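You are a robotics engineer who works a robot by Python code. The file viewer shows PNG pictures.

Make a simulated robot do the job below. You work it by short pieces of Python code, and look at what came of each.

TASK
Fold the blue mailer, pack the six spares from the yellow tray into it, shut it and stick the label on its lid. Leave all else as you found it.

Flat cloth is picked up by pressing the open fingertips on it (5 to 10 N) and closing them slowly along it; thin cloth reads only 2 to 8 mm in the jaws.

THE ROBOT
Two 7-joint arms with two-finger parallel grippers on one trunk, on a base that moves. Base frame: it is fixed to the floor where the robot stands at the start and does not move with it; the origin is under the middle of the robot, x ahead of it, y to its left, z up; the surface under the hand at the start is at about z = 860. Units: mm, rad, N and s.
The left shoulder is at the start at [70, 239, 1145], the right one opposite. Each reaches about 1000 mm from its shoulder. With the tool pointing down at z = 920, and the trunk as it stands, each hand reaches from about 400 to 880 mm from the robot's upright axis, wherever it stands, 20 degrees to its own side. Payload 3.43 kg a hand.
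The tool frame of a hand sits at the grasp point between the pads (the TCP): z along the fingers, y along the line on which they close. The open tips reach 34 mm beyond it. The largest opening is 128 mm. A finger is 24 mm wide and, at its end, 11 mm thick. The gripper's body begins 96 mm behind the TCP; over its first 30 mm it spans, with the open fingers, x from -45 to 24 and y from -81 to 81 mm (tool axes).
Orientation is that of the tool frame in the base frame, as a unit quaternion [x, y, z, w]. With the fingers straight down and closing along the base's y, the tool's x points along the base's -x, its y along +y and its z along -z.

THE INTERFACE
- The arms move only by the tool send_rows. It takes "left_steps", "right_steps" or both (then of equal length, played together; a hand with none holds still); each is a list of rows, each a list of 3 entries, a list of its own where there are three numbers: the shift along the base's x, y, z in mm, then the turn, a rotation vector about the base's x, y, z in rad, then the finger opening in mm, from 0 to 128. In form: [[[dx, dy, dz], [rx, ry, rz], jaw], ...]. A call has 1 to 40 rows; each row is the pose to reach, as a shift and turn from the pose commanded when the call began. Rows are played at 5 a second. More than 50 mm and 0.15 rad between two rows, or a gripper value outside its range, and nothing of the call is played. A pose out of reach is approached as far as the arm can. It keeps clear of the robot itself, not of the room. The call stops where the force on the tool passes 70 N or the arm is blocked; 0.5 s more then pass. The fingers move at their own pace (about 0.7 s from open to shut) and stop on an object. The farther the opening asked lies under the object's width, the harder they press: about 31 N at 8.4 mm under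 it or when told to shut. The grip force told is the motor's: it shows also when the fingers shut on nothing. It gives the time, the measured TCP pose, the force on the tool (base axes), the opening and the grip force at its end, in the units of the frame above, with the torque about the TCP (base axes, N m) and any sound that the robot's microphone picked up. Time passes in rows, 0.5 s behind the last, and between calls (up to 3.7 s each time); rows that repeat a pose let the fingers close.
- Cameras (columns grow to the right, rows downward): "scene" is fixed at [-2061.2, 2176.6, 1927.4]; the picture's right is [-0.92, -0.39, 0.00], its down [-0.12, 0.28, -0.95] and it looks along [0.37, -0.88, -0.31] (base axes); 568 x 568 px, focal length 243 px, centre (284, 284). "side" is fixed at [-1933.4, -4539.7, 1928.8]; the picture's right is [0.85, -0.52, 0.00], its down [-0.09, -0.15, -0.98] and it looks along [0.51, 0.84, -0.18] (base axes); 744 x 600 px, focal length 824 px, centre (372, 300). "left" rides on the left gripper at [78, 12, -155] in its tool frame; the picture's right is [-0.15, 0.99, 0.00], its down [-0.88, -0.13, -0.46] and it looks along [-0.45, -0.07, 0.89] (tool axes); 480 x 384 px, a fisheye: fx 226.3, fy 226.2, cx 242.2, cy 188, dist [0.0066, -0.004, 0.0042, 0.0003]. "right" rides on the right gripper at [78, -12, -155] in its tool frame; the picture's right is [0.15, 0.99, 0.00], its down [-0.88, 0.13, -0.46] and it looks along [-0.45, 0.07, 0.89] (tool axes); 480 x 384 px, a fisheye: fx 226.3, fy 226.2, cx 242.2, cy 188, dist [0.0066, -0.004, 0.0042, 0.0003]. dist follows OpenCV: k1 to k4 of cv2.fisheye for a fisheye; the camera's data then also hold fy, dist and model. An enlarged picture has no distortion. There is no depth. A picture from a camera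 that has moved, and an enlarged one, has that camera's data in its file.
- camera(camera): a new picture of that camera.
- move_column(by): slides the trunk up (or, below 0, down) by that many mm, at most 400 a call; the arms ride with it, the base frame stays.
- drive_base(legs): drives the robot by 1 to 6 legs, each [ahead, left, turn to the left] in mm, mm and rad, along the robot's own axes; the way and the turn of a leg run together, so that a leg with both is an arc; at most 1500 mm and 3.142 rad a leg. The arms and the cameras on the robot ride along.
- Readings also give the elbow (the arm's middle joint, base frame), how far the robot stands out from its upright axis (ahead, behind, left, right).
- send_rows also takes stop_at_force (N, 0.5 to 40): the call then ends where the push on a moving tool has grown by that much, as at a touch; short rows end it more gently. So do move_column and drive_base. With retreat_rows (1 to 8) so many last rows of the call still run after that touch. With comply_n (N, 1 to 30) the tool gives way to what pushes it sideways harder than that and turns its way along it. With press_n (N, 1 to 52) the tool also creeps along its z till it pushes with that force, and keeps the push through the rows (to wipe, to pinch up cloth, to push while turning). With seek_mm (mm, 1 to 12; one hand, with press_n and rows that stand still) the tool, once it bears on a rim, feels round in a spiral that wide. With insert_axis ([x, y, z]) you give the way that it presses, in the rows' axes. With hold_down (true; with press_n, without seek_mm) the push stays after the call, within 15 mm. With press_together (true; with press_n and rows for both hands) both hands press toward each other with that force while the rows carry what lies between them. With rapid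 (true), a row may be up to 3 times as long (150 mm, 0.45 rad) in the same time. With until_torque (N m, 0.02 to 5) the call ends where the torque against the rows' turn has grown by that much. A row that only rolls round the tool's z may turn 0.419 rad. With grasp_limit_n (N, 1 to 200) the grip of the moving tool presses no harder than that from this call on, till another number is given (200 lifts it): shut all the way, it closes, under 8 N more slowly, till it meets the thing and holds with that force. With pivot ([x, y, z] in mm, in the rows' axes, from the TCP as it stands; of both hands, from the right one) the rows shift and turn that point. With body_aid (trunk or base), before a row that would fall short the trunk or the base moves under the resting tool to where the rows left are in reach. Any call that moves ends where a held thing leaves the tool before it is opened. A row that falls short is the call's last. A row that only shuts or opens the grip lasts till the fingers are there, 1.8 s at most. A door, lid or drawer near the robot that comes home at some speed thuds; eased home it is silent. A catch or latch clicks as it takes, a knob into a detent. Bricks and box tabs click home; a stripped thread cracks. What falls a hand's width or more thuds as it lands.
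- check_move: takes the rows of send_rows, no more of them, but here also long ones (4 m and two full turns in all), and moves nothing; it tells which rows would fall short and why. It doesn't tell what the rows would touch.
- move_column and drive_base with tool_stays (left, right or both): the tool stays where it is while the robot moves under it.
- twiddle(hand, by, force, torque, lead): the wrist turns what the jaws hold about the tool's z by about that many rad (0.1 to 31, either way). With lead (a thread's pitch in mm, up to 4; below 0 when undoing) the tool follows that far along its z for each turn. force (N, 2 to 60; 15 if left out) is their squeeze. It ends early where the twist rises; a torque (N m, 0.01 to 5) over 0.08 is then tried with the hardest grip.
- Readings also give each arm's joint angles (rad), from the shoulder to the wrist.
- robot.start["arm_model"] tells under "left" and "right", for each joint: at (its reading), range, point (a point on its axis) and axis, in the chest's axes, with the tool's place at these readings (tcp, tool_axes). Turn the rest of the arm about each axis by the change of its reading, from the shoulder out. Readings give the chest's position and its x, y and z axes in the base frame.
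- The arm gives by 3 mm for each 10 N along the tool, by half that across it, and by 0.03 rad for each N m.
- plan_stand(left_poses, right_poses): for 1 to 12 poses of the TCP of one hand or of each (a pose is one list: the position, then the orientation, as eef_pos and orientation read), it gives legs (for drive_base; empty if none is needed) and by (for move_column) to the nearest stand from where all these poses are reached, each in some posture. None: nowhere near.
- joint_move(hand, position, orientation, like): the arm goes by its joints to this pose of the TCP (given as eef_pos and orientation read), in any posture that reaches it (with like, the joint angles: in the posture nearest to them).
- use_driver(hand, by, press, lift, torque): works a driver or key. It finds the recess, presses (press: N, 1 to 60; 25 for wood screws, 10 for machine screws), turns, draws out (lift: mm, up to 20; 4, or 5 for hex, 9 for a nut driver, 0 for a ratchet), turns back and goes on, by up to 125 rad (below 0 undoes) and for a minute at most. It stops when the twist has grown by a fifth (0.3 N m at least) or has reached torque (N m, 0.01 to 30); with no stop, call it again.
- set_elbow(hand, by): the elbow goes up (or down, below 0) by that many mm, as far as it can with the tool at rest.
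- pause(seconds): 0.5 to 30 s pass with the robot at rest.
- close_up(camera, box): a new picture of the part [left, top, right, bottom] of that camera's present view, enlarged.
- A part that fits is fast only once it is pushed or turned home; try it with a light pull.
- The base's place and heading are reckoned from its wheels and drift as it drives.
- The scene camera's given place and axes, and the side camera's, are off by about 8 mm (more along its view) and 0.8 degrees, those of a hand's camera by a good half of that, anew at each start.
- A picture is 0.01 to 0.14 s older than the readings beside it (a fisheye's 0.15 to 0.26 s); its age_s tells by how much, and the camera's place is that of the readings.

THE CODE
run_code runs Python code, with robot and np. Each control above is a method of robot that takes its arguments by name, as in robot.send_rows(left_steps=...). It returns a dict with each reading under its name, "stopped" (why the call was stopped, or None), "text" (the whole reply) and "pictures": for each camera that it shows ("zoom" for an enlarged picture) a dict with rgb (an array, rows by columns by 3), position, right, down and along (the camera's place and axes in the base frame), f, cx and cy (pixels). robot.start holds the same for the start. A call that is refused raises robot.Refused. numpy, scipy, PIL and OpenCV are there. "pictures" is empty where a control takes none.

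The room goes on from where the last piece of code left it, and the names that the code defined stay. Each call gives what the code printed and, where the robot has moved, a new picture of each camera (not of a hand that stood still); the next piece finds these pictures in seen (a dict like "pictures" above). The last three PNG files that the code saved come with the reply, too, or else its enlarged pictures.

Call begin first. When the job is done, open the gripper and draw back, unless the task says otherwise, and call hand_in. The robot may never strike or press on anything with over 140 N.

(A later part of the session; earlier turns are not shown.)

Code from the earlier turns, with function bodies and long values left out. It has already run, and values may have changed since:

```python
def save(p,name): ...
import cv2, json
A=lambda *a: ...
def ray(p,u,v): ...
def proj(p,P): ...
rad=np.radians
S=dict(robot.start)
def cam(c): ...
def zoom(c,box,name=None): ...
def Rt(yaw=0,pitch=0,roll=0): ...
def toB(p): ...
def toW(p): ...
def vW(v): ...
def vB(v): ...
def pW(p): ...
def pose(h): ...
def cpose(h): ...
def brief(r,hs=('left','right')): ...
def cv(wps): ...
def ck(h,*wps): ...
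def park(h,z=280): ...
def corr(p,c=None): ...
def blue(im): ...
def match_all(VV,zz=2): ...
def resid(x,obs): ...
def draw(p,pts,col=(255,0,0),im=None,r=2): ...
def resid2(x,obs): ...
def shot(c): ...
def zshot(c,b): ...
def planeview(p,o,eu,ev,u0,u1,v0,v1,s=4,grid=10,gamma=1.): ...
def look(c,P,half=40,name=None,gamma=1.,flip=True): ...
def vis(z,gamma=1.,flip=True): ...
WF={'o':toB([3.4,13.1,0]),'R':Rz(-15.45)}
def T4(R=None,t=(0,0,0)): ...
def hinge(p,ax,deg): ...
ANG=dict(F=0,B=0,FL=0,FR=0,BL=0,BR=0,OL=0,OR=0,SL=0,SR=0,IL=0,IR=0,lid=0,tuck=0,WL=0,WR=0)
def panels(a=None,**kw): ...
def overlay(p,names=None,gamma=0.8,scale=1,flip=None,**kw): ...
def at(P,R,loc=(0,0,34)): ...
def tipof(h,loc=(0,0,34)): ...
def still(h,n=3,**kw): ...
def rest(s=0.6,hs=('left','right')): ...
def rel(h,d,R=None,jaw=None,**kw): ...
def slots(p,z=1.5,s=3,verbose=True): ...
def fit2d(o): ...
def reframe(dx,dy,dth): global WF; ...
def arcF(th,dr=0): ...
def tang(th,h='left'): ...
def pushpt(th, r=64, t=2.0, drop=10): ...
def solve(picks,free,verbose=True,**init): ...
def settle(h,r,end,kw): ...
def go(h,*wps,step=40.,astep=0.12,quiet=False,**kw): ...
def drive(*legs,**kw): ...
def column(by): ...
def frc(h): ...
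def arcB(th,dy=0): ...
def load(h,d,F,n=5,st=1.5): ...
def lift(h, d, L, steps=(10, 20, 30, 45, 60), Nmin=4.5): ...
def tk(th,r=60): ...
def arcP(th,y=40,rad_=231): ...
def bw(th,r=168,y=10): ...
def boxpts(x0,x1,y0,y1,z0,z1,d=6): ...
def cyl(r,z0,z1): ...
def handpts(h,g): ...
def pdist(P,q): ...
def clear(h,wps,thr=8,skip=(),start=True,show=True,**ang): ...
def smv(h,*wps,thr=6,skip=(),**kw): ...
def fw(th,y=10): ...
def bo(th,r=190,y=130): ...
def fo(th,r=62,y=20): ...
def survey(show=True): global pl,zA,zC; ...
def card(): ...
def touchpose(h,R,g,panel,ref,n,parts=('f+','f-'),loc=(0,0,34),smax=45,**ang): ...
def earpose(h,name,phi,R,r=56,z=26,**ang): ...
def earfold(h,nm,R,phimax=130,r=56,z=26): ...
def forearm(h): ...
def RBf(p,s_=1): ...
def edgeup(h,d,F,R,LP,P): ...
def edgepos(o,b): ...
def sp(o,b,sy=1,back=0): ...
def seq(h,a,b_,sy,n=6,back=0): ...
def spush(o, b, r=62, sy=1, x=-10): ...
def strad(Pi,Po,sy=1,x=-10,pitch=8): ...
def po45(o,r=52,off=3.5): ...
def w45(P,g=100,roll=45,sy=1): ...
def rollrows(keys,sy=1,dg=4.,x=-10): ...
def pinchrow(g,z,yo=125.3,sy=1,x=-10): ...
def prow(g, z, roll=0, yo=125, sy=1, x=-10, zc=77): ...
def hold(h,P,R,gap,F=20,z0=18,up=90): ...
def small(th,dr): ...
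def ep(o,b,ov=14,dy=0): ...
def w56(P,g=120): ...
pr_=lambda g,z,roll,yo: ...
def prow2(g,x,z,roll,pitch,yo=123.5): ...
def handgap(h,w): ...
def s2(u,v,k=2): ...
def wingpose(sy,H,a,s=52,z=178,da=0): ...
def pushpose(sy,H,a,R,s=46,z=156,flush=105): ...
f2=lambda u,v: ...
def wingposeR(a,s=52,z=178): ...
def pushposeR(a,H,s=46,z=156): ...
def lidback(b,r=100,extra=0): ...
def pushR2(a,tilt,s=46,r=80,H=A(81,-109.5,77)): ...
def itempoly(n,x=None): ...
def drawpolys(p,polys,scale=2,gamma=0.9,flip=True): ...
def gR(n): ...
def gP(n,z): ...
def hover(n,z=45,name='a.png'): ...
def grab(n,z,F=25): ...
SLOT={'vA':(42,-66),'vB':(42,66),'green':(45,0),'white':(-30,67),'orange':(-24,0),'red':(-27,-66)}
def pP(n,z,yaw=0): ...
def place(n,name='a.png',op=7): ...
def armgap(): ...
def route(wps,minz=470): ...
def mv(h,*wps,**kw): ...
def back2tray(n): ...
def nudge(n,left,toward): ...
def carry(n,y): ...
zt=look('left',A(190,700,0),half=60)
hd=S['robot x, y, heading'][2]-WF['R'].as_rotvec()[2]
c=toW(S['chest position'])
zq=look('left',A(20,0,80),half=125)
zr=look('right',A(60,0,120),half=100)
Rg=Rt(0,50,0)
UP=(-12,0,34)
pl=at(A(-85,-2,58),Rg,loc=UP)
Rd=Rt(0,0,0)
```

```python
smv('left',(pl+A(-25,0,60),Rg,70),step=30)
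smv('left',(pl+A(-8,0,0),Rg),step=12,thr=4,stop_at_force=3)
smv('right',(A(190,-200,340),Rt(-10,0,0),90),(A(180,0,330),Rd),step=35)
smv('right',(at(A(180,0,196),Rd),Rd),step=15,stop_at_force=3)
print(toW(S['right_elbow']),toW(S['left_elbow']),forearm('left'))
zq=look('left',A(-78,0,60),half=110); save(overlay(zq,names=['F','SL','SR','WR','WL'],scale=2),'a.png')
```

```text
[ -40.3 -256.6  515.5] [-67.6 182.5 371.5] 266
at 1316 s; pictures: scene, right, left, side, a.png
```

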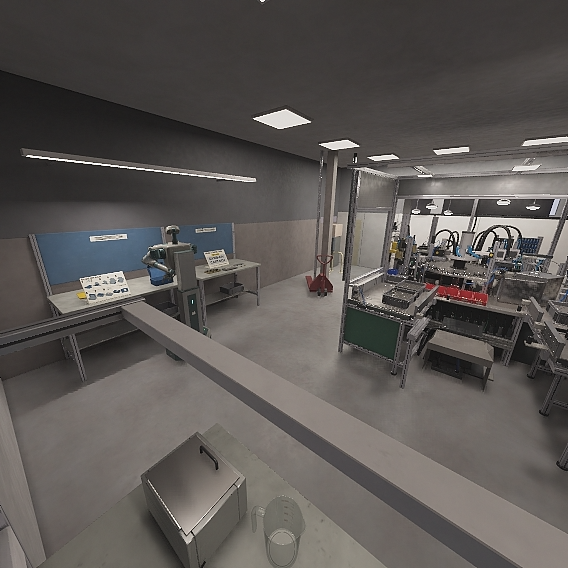

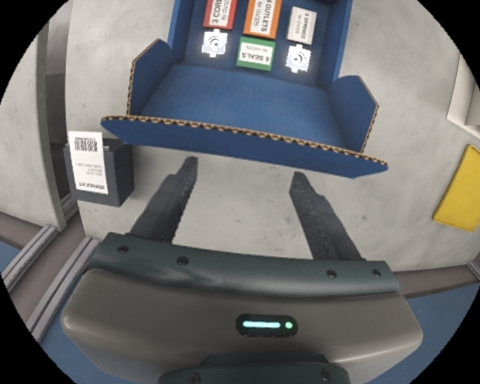

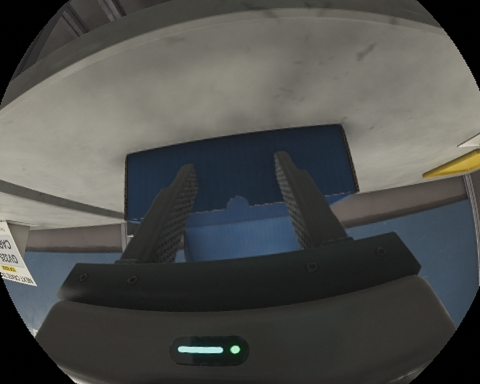

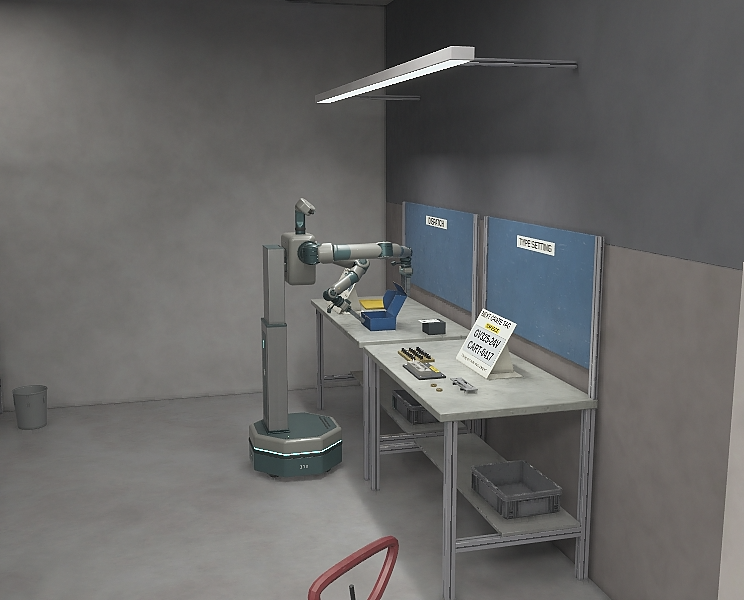

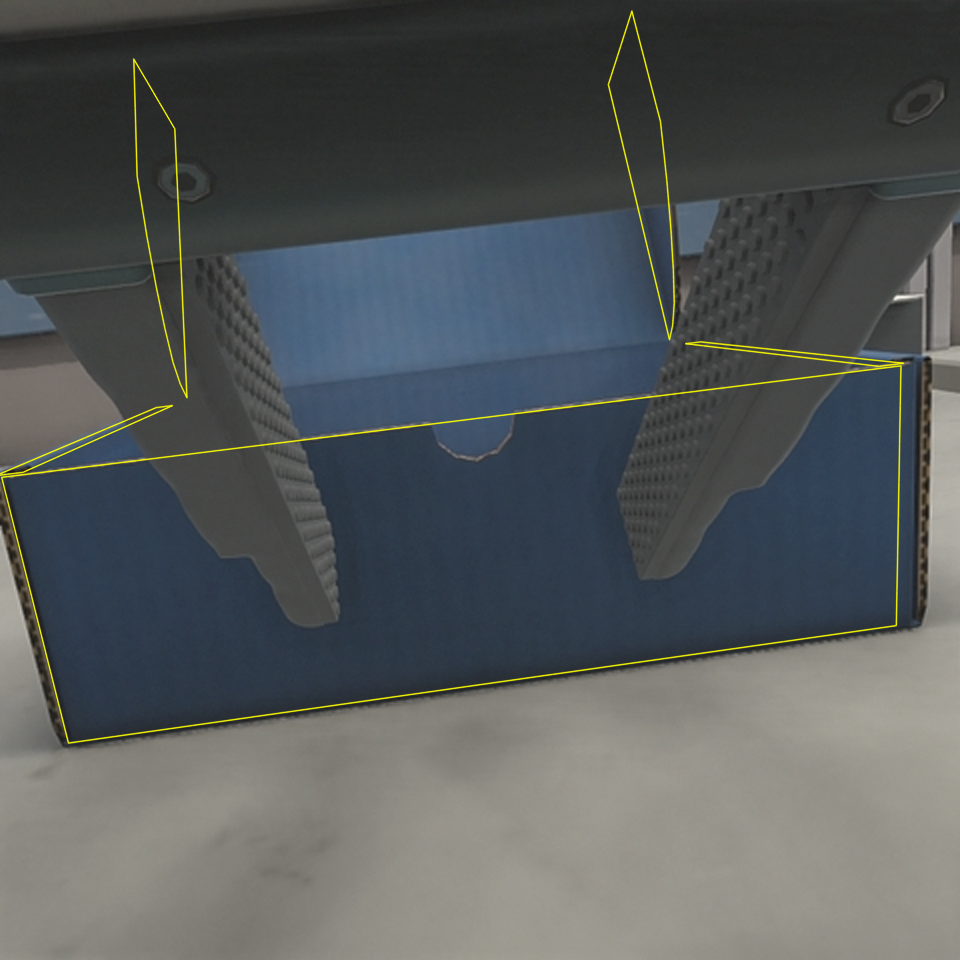

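```python
mv('left',(pl+A(2,0,0),Rg),step=2,stop_at_force=2)
FR=(-0,0,34)
def lidpose(th,r):
    t=rad(th); P=A(80.5-r*np.sin(t)+1.5*np.cos(t),0,77+r*np.cos(t)+1.5*np.sin(t))
    return at(P,Rd,loc=(12,0,34)),Rd
for xf,z in ((150,197),(125,203),(100,207),(82,208)):
    r=mv('right',(at(A(xf,0,z),Rd,loc=(12,0,34)),Rd),step=5,stop_at_force=8)
for th,rr in ((8,129),(16,127),(24,125)):
    r=mv('right',lidpose(th,rr),step=5,stop_at_force=8)
print(frc('left'))
zq=look('left',A(-40,0,100),half=110); save(overlay(zq,names=['F','SL','SR','WR','WL','lid','tuck'],scale=2,lid=26),'a.png')
```

```text
left W [-117.3   -2.4   69.3] F [-0.5  0.6 -0.5] T [0.01, 0.0, -0.03] gap 70.1 grip 0.0
right W [162.1  -0.1 230.9] F [-0.   0.8  0.6] T [0.01, -0.02, 0.01] gap 90.5 grip 0.2
right W [138.1  -1.1 238.2] F [ 0.9  0.3 -0.2] T [-0.01, -0.01, -0.07] gap 90.5 grip 0.0
right W [110.9  -0.4 241.4] F [0.8 0.1 0.6] T [0.03, 0.01, -0.04] gap 90.6 grip 0.6
right W [ 93.1  -0.8 240.8] F [ 1.  -0.1  1.2] T [0.04, 0.0, -0.03] gap 90.5 grip 0.2
right W [ 76.8   1.3 239.9] F [1.2 0.3 0.6] T [-0.01, -0.05, -0.05] gap 90.5 grip 0.1
right W [ 58.4  -1.8 232.8] F [ 0.2 -0.4  0.2] T [0.0, -0.05, -0.08] gap 90.5 grip 0.0
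right W [ 43.6  -1.8 225. ] F [1.5 0.8 0.4] T [0.1, -0.08, -0.13] gap 90.5 grip 0.0
[-1.   0.4 -0.1]
at 1328 s; pictures: scene, right, left, side, a.png
```

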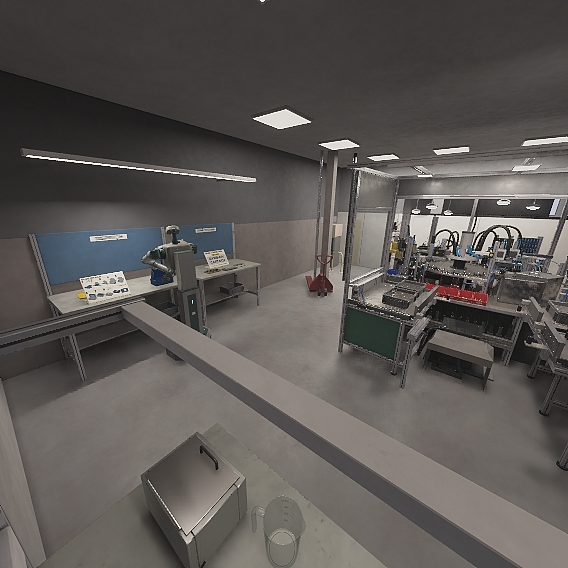

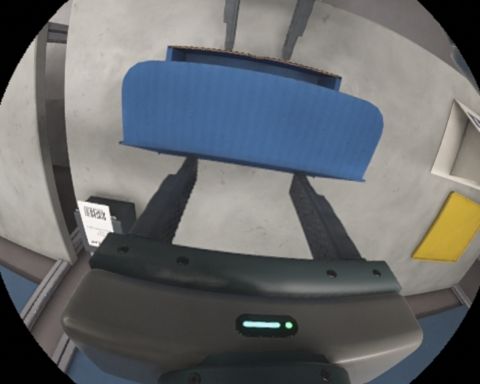

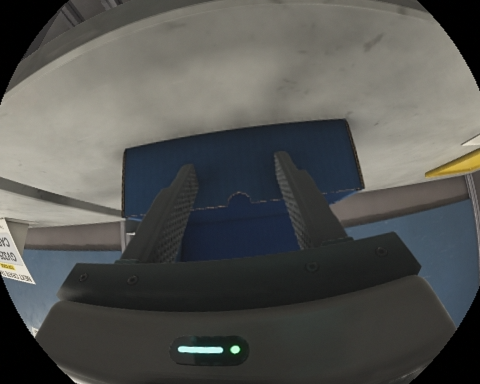

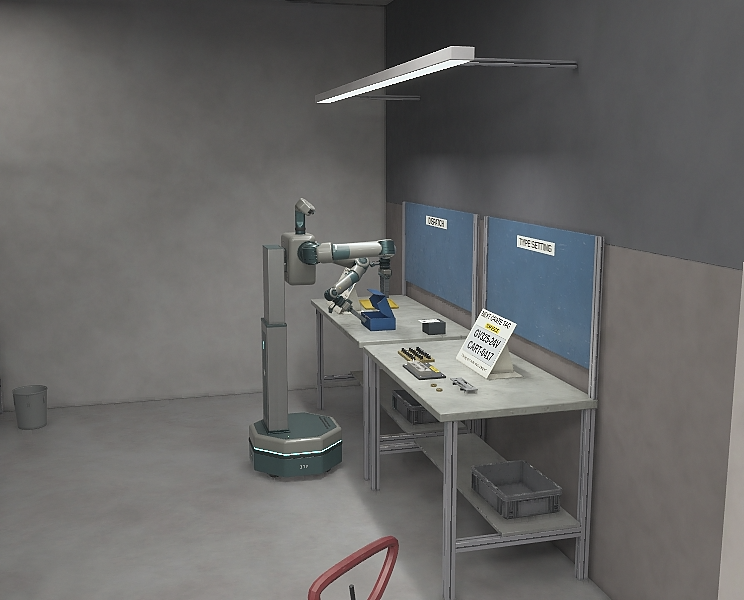

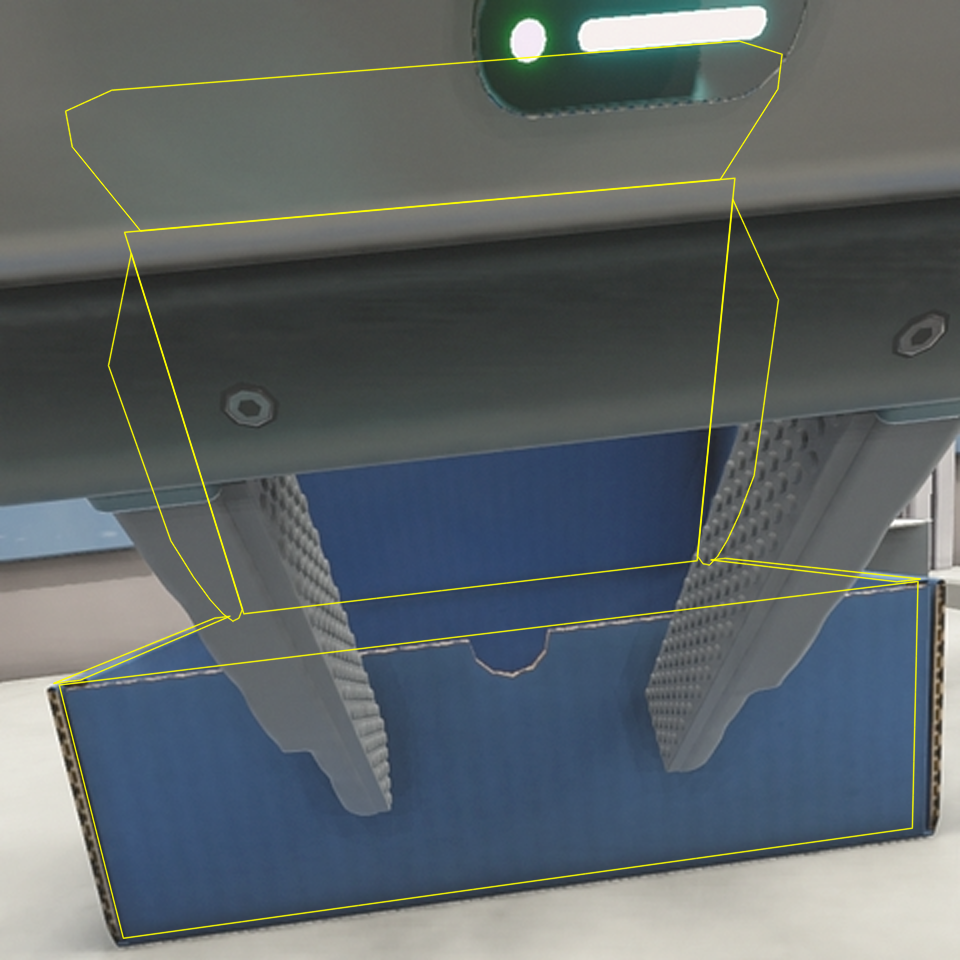

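```python
for th,rr in ((30,124),(36,123),(42,122),(48,121)):
    r=mv('right',lidpose(th,rr),step=4,stop_at_force=6)
    if r['stopped']: break
ANG['lid']=48
zs=look('side',A(0,0,120),half=30); save(overlay(zs,names=['F','OR','WR','lid','tuck'],scale=2),'b.png')
zr=look('right',A(-50,0,150),half=150); save(overlay(zr,names=['F','SL','SR','lid','tuck'],scale=2),'a.png')
```

```text
right W [ 32.4  -1.8 219.6] F [1.7 0.5 0.7] T [0.04, -0.04, -0.08] gap 90.5 grip 0.1
right W [ 20.8  -0.7 213. ] F [1.2 0.  1.5] T [0.04, -0.04, -0.08] gap 90.5 grip 0.0
right W [ 12.6  -0.  203.5] F [1.7 0.4 1.3] T [0.06, -0.02, -0.1] gap 90.5 grip 0.1
right W [  2.3   0.6 193.7] F [1.1 0.2 0.7] T [0.09, -0.04, -0.09] gap 90.6 grip 0.2
at 1333 s; pictures: scene, right, side, b.png, a.png
```

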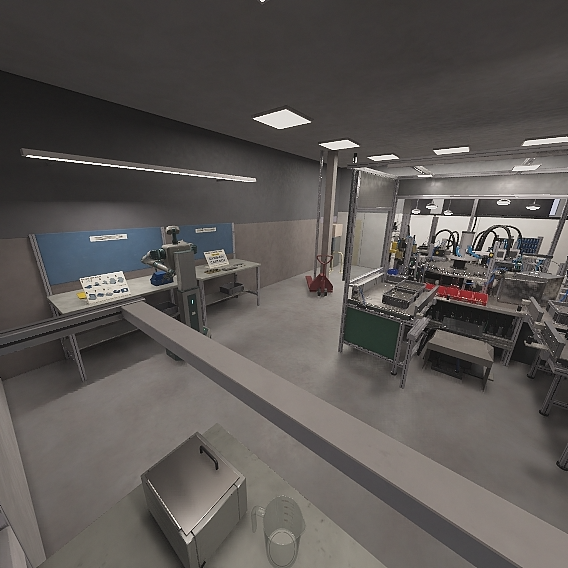

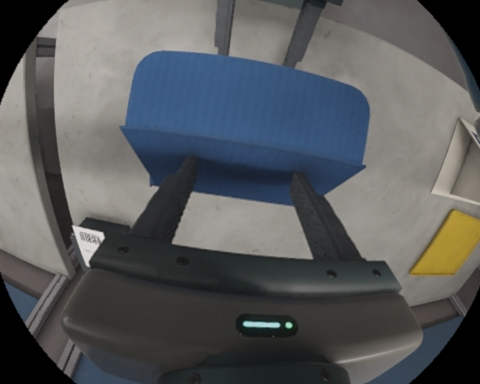

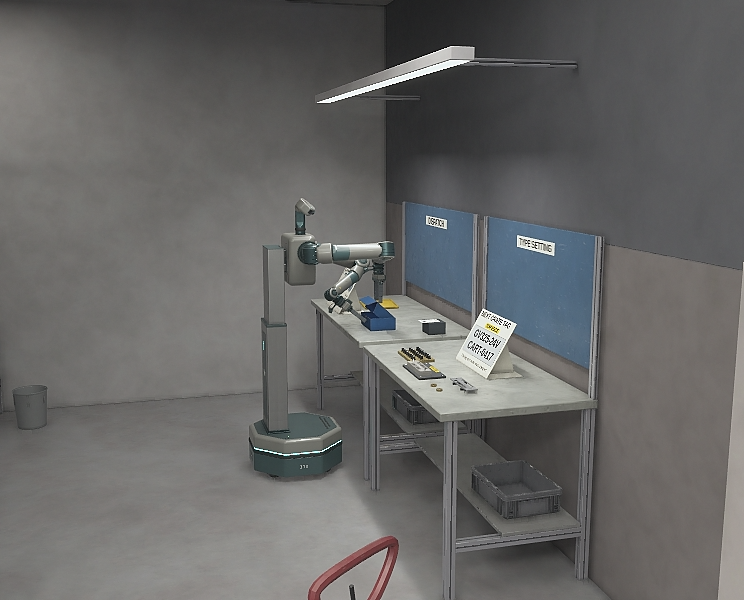

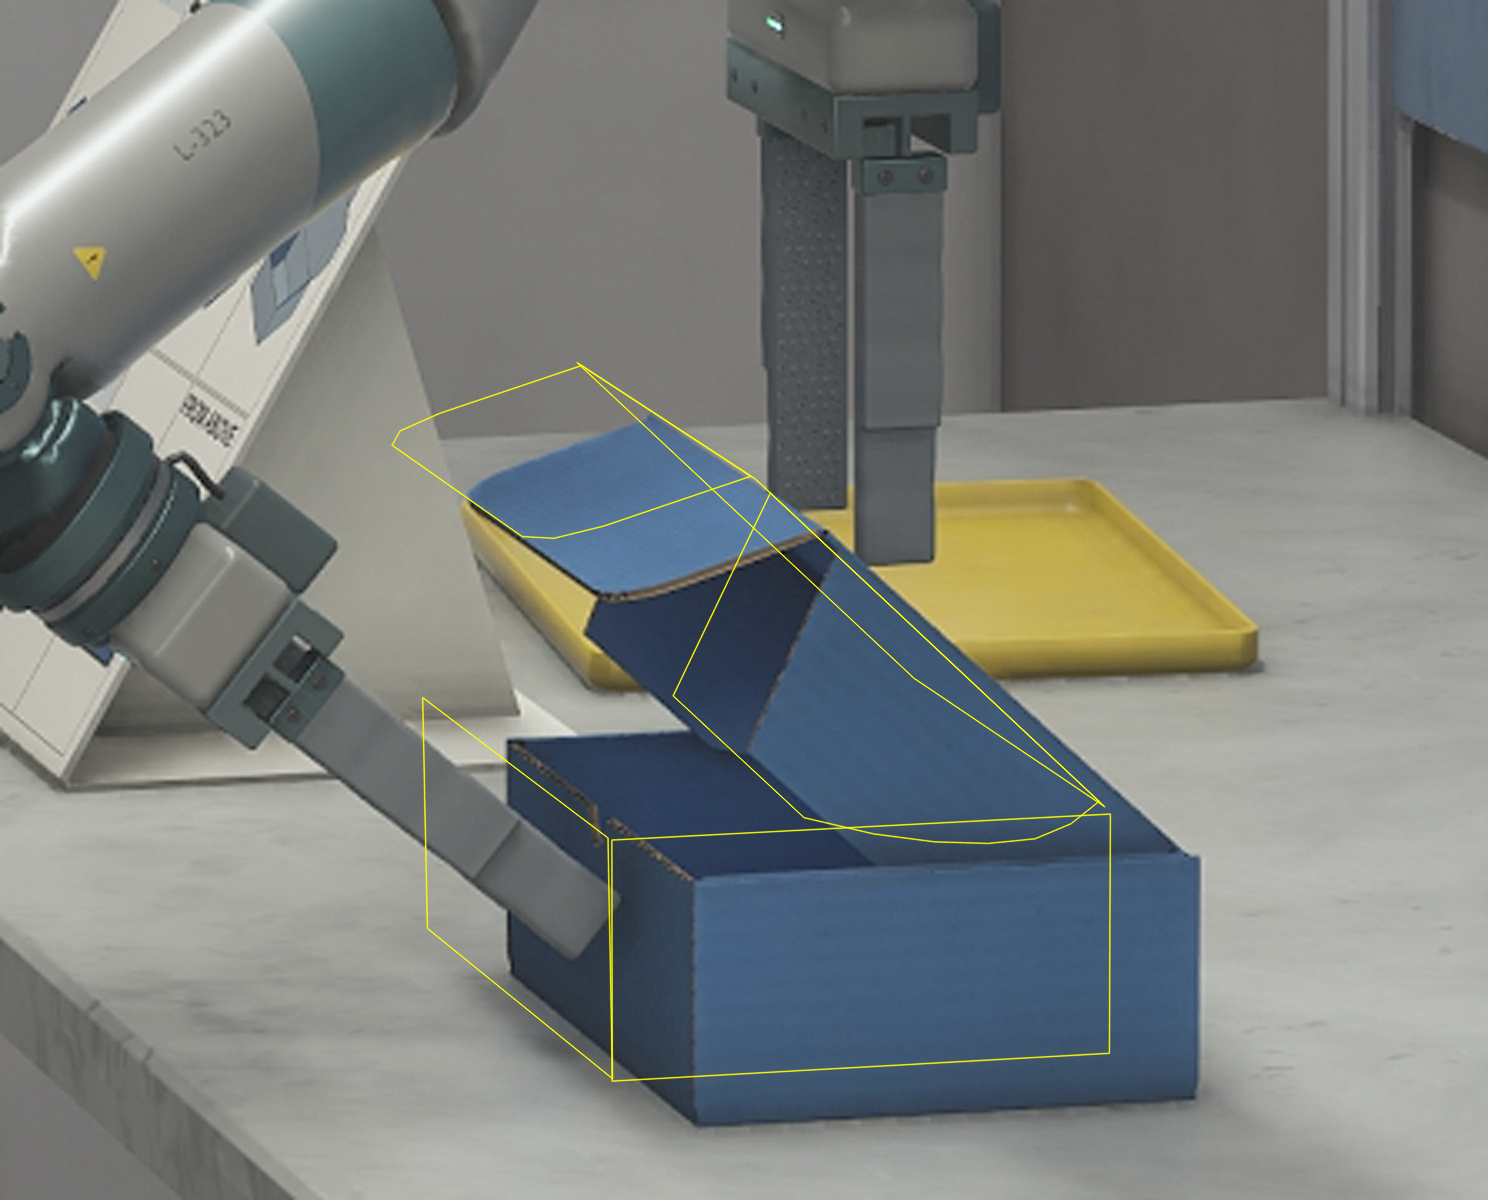

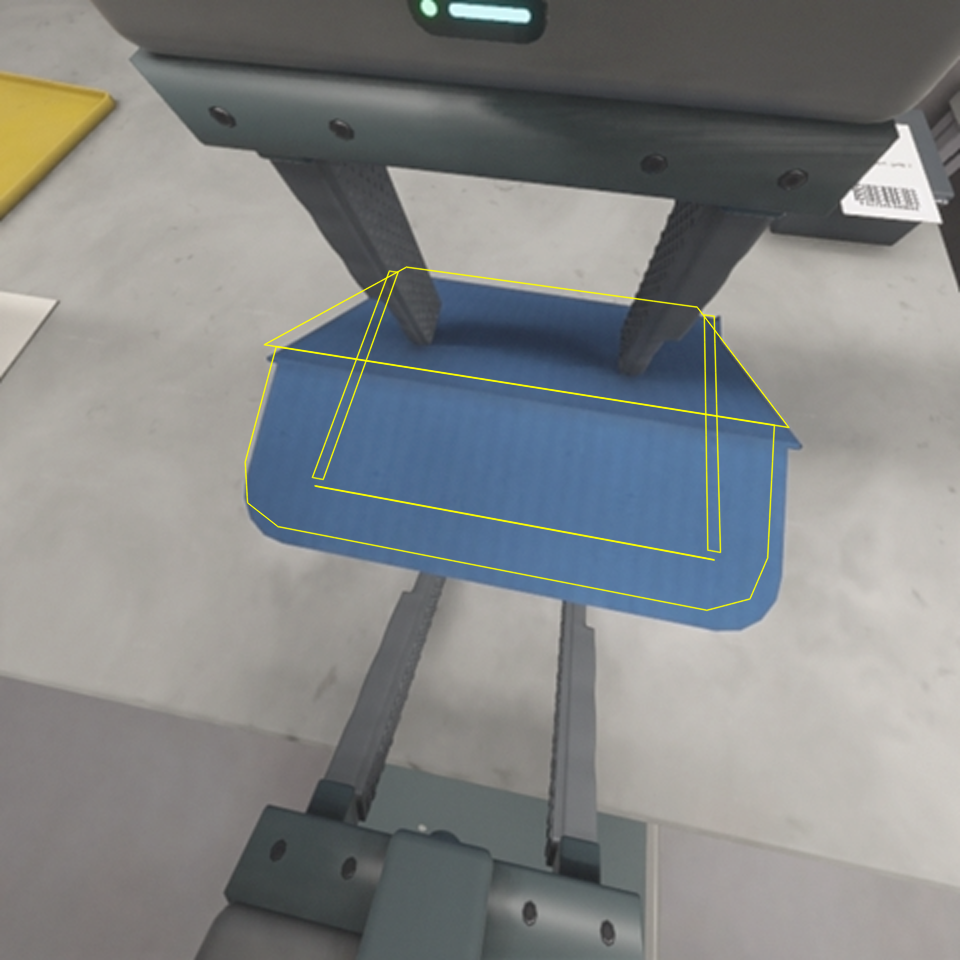

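```python
_ps=shot('side'); _u,_v=proj(_ps,A(0,0,120))[0]; SB=[_u-30,_v-30,_u+30,_v+30]
def sideview(name='b.png',names=('F','OR','lid','tuck'),scale=1.3,**kw):
    z=dict(zshot('side',SB)); z['cx']+=43; z['cy']+=21.7
    save(overlay(z,names=list(names),scale=scale,**kw) if names else cv2.resize(vis(z,0.8,False),None,fx=scale,fy=scale),name); return z
mv('left',(at(A(-140,-2,70),Rg,loc=UP),Rg),step=10,quiet=True)
mv('right',lidpose(54,120),step=4,stop_at_force=6)
ANG['lid']=56
smv('left',(at(A(-140,-2,160),Rg,loc=UP),Rg),step=20)
smv('left',(at(A(-118,-2,150),Rg,loc=UP),Rg),step=5,thr=2,stop_at_force=3)
zs=sideview()
print(toW(S['left_elbow']))
```

```text
right W [ -5.   0. 185.] F [0.1 0.5 2.2] T [0.08, 0.0, -0.02] gap 90.5 grip 0.0
[-60.9 133.  458.7]
at 1339 s; pictures: scene, right, left, side, b.png
```

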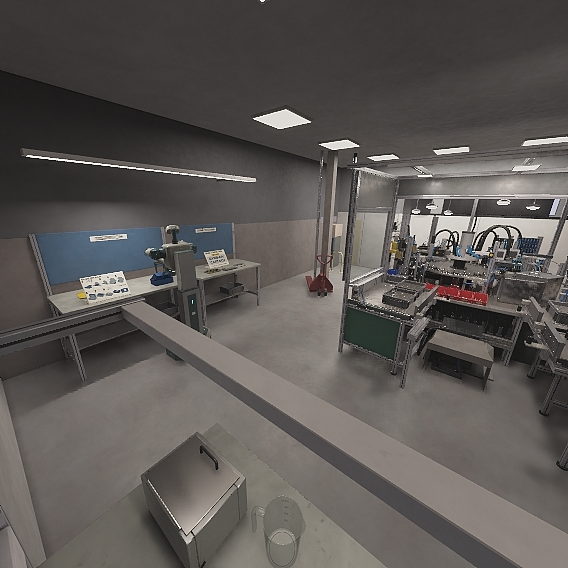

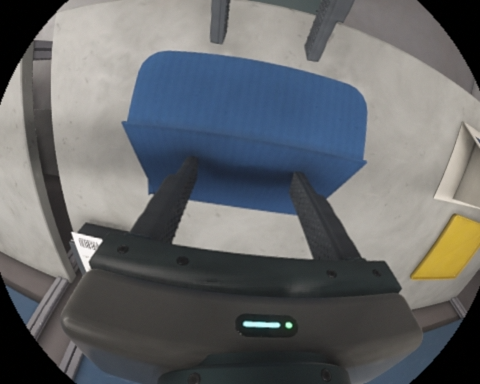

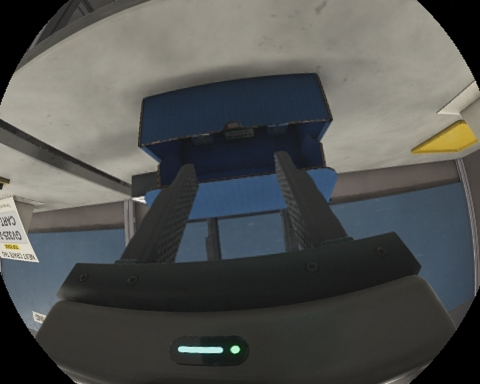

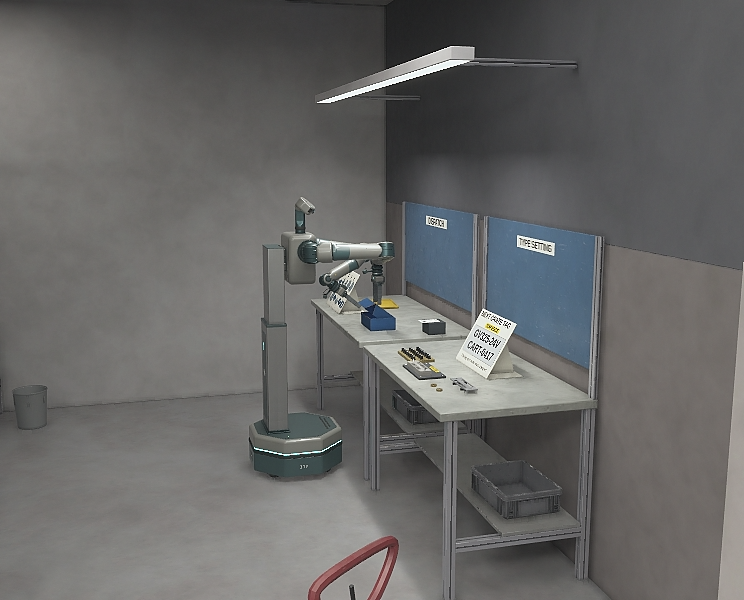

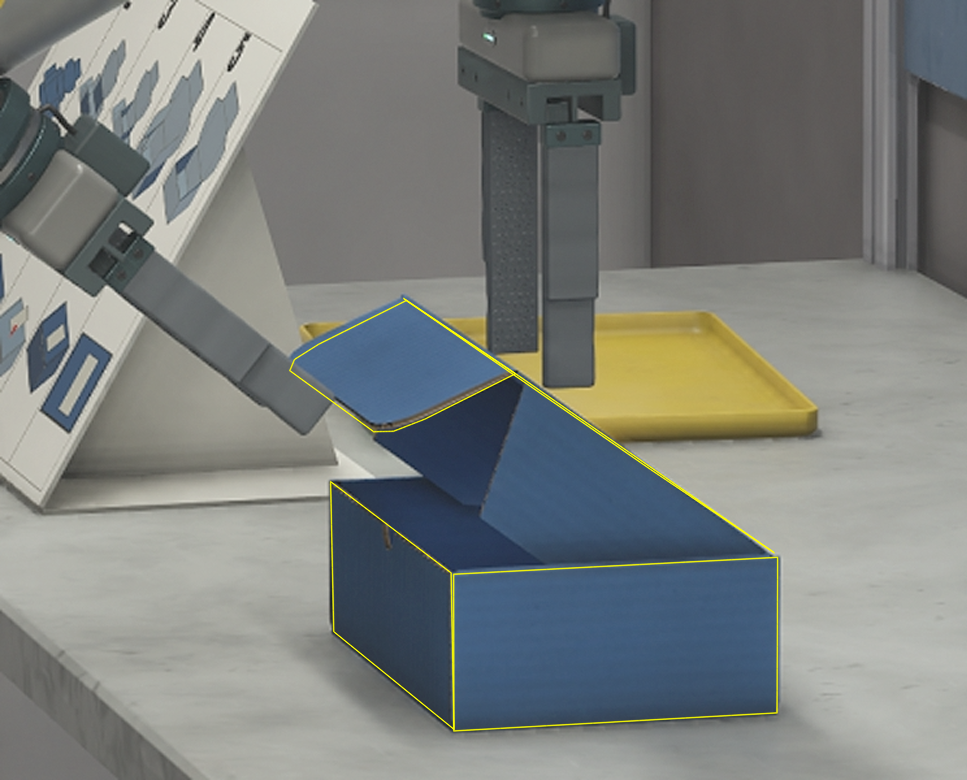

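```python
def spx(P,z=None,sc=1.3): return (proj(zs if z is None else z,P)+0.5)*sc-0.5
def sinv(u,v,y,z=None,sc=1.3):
    z=zs if z is None else z
    d=ray(z,(u+0.5)/sc-0.5,(v+0.5)/sc-0.5); o=A(z['position']); return o+d*(y-o[1])/d[1]
t,R=pose('left')
for loc in ((-12,-46,34),(12,-46,34)):
    P=t+R.apply(loc); print(P,spx(P))
print(sinv(330,403,-48),sinv(305,437,-48))
t,R=pose('right')
for loc in ((12,-56,34),(-12,-56,34)):
    P=t+R.apply(loc); print(P,spx(P))
print(sinv(551,388,-56),sinv(595,386,-56))
```

```text
[-116.2  -47.2  149.1] [[338.8 399.2]]
[-131.6  -47.3  130.7] [[307.6 438.8]]
[-120.6  -48.   147.4] [-132.9  -48.   131.5]
[-15.7 -55.4 149.3] [[547.3 392.1]]
[  8.3 -55.4 149.3] [[595.8 389.6]]
[-13.9 -56.  151. ] [  7.9 -56.  151. ]
at 1339 s; pictures: none, as the robot has not moved
```

```python
def gd(x,z): return (at(A(x,-2,z),Rg,loc=UP),Rg)
for x,z in ((-107,146),(-99.5,134),(-91.5,124.5),(-83.5,117.5)):
    r=mv('left',gd(x,z),step=3,stop_at_force=9)
    if r['stopped']: break
print(frc('right'))
zs=sideview(tuck=87)
```

```text
left W [-139.6   -3.9  158.7] F [-1.7  0.3  0.4] T [-0.0, 0.01, -0.08] gap 70.1 grip 0.2
left W [-132.2   -2.8  146.4] F [-0.5  0.6  1.1] T [-0.04, 0.02, -0.06] gap 70.4 grip 0.1
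left W [-124.5   -3.4  135.2] F [-1.1 -1.3  1.1] T [-0.06, -0.01, -0.03] gap 70.2 grip 0.1
left W [-117.8   -1.9  128.9] F [-1.4 -2.3  1.1] T [-0.07, -0.03, -0.1] gap 70.5 grip 0.5
[0.8 1.1 0.3]
at 1345 s; pictures: scene, left, side, b.png
```

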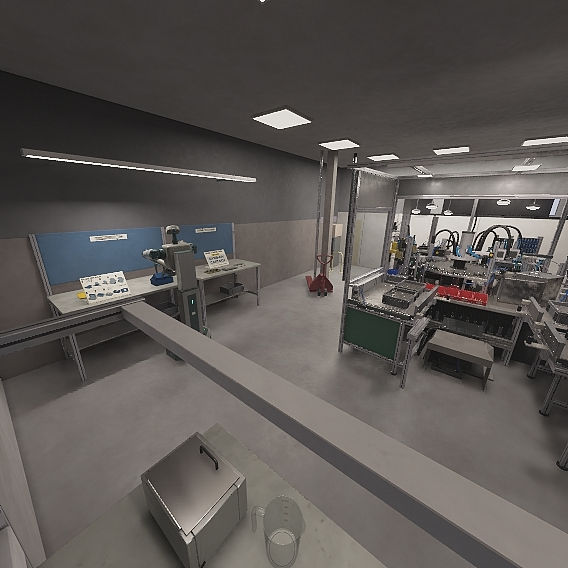

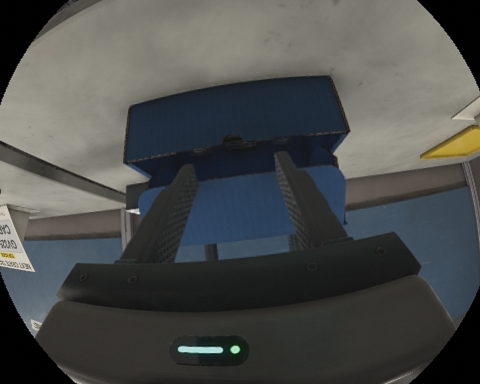

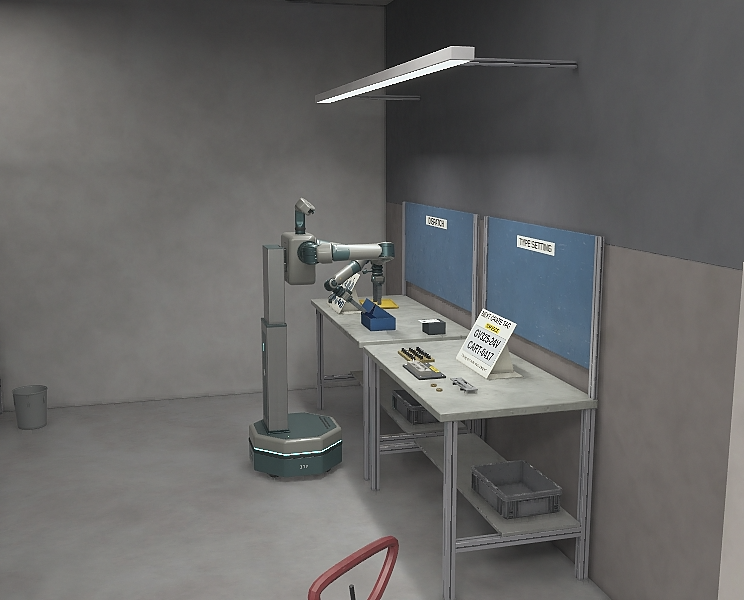

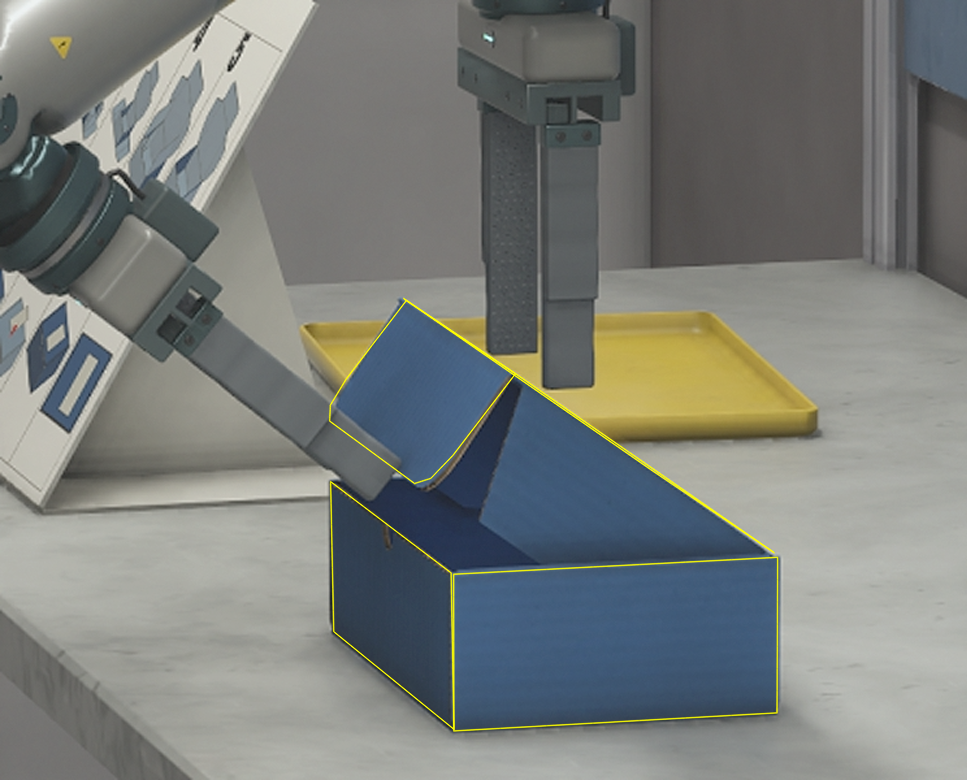

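```python
for x,z in ((-76,112),(-68.5,106.5)):
    r=mv('left',gd(x,z),step=2.5,stop_at_force=9)
    if r['stopped']: break
print(frc('right'))
zs=sideview(tuck=106,lid=57)
```

```text
left W [-110.6   -4.2  124.2] F [-2.5 -1.5  1.3] T [-0.04, -0.04, -0.09] gap 70.5 grip 1.1
left W [-103.4   -2.2  117.4] F [-2.  -0.6  1.7] T [-0.09, -0.01, -0.17] gap 70.6 grip 0.6
[-0.1 -1.2  0. ]
at 1348 s; pictures: scene, left, side, b.png
```

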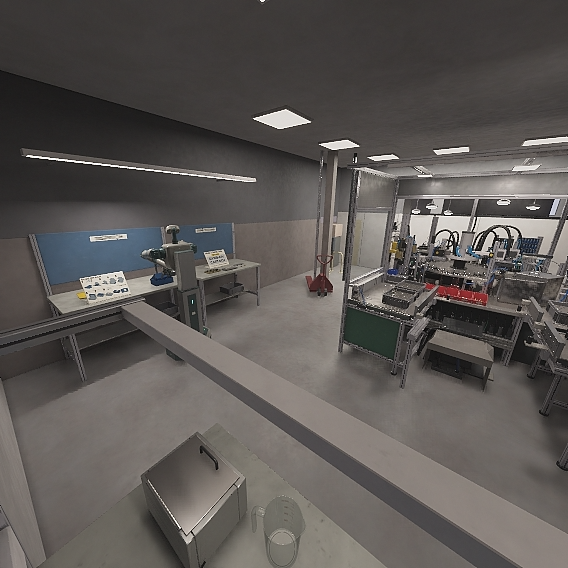

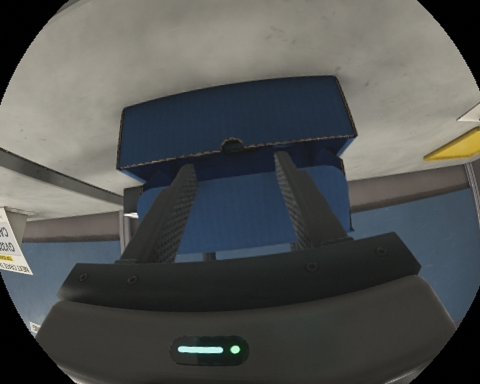

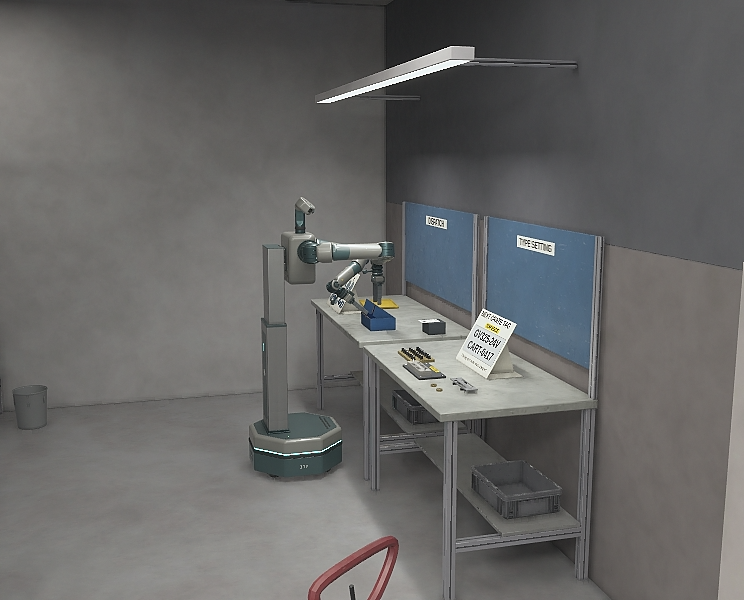

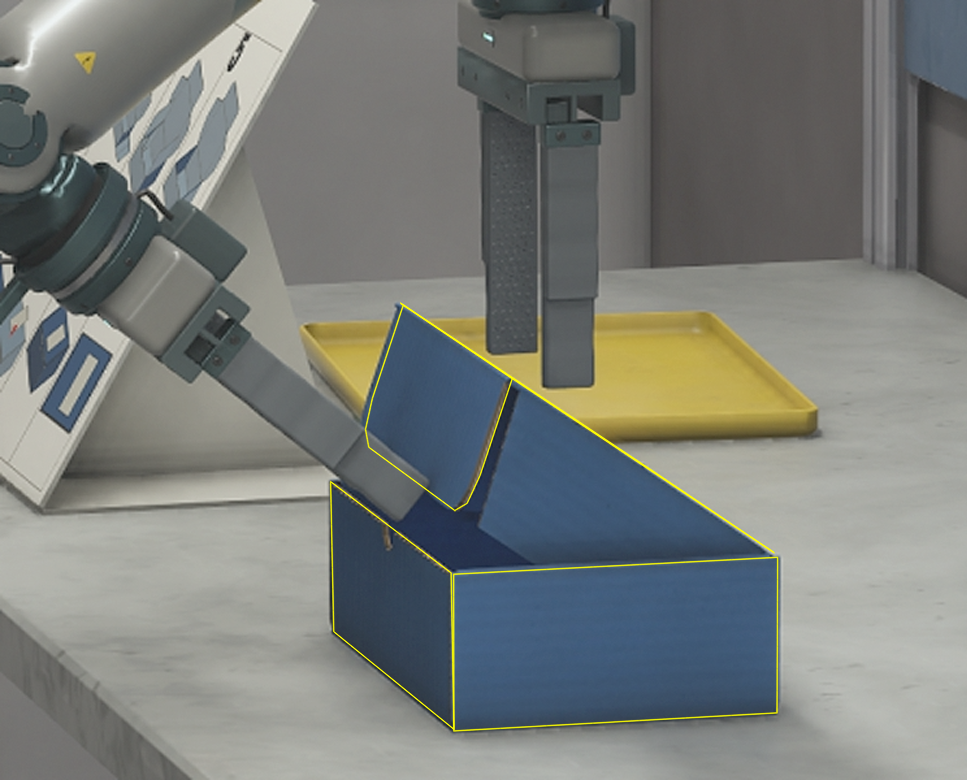

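```python
mv('left',gd(-68.5,103.5),step=1.5,stop_at_force=6)
for th in (58,61,64,67):
    r=mv('right',lidpose(th,120),step=2,stop_at_force=10)
    print('   left',frc('left'))
    if r['stopped']: break
zs=sideview(tuck=106,lid=68)
```

```text
left W [-103.7   -2.6  118. ] F [-2.7 -0.7  2.1] T [-0.08, -0.04, -0.13] gap 70.1 grip 0.5
right W [ -7.7  -0.9 176.9] F [ 0.6 -0.2  3. ] T [0.13, 0.01, -0.02] gap 90.2 grip 0.0
   left [-3.  -0.6 -0.8]
right W [-11.7   0.  172.4] F [ 1.  -1.   3.7] T [0.08, -0.05, -0.04] gap 90.1 grip 0.1
   left [-2.1  0.  -0.9]
right W [-14.   -0.3 167.2] F [ 1.1 -0.7  2.8] T [0.12, 0.02, -0.1] gap 90.2 grip 0.0
   left [-3.3 -1.  -1.8]
right W [-19.1  -0.3 161.3] F [ 3.4 -1.4  3.7] T [0.11, -0.03, -0.09] gap 89.6 grip 0.0
   left [-4.2  0.1 -1.7]
at 1354 s; pictures: scene, right, side, b.png
```

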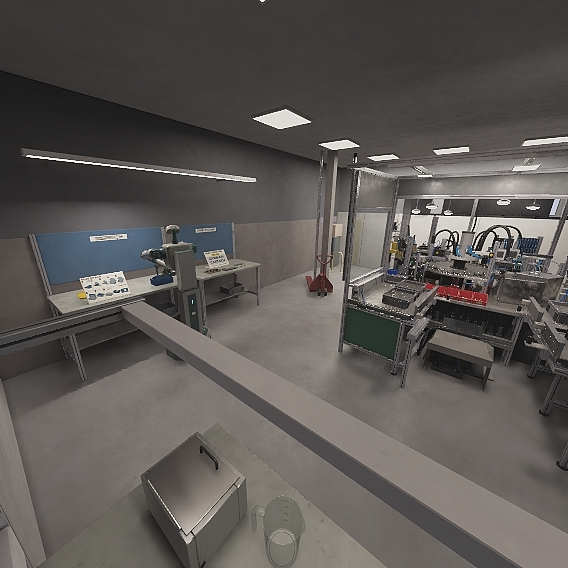

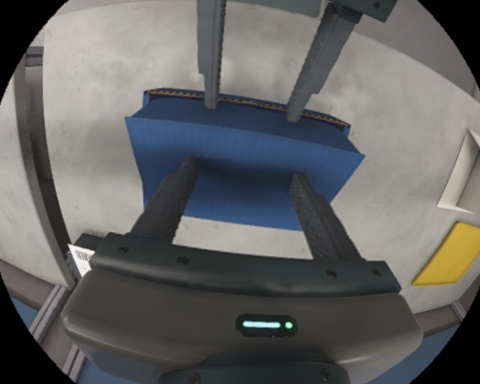

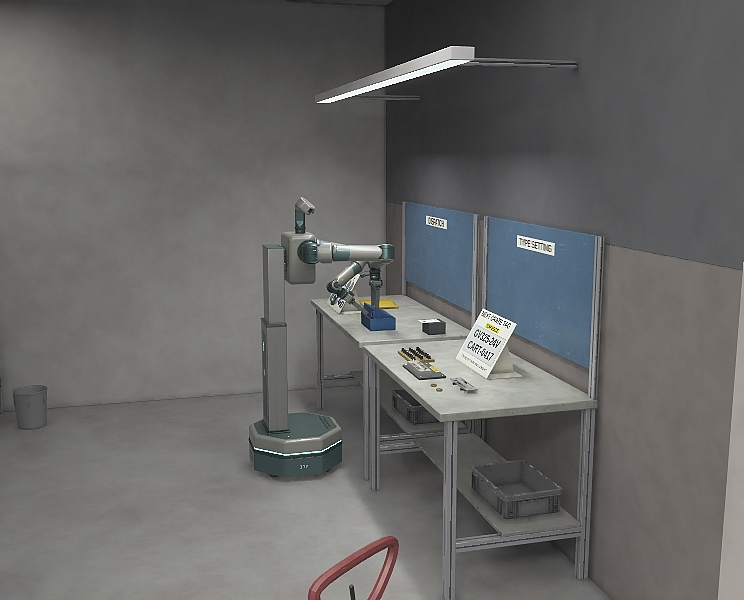

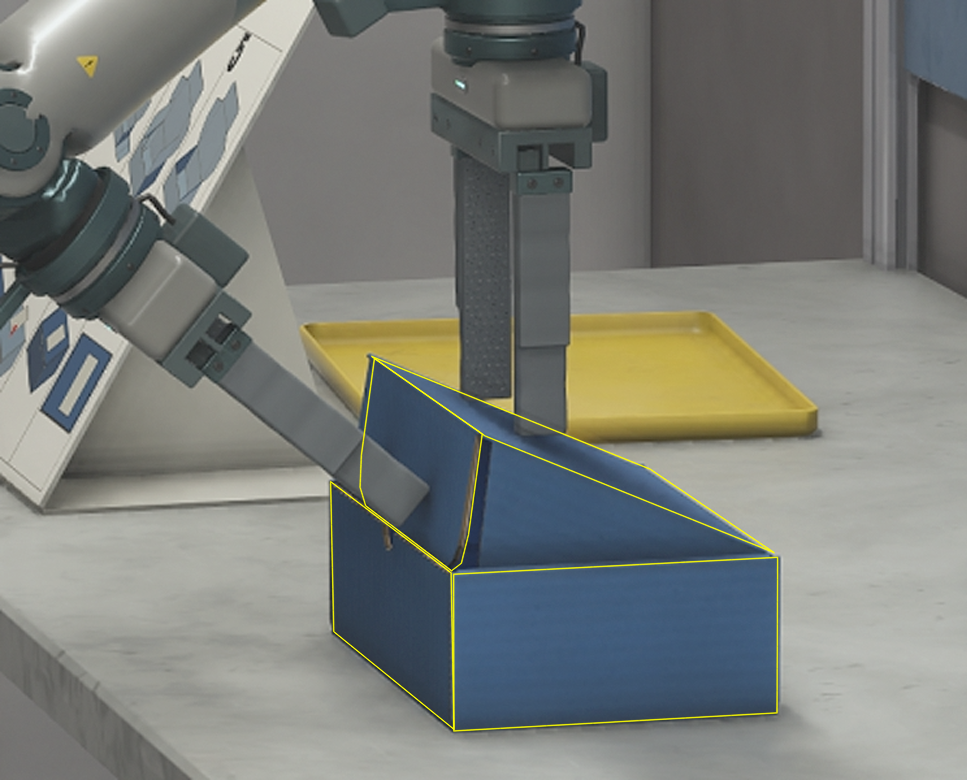

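```python
mv('left',gd(-80,104.5),step=2,quiet=True)
mv('left',gd(-112,125),step=8,quiet=True)
print(frc('right'))
zq=look('left',A(-75,0,85),half=120); save(cv2.resize(vis(zq,0.6,True),None,fx=2,fy=2,interpolation=cv2.INTER_CUBIC),'a.png')
```

```text
[ 1.3 -0.3  0.9]
at 1357 s; pictures: scene, left, side, a.png
```

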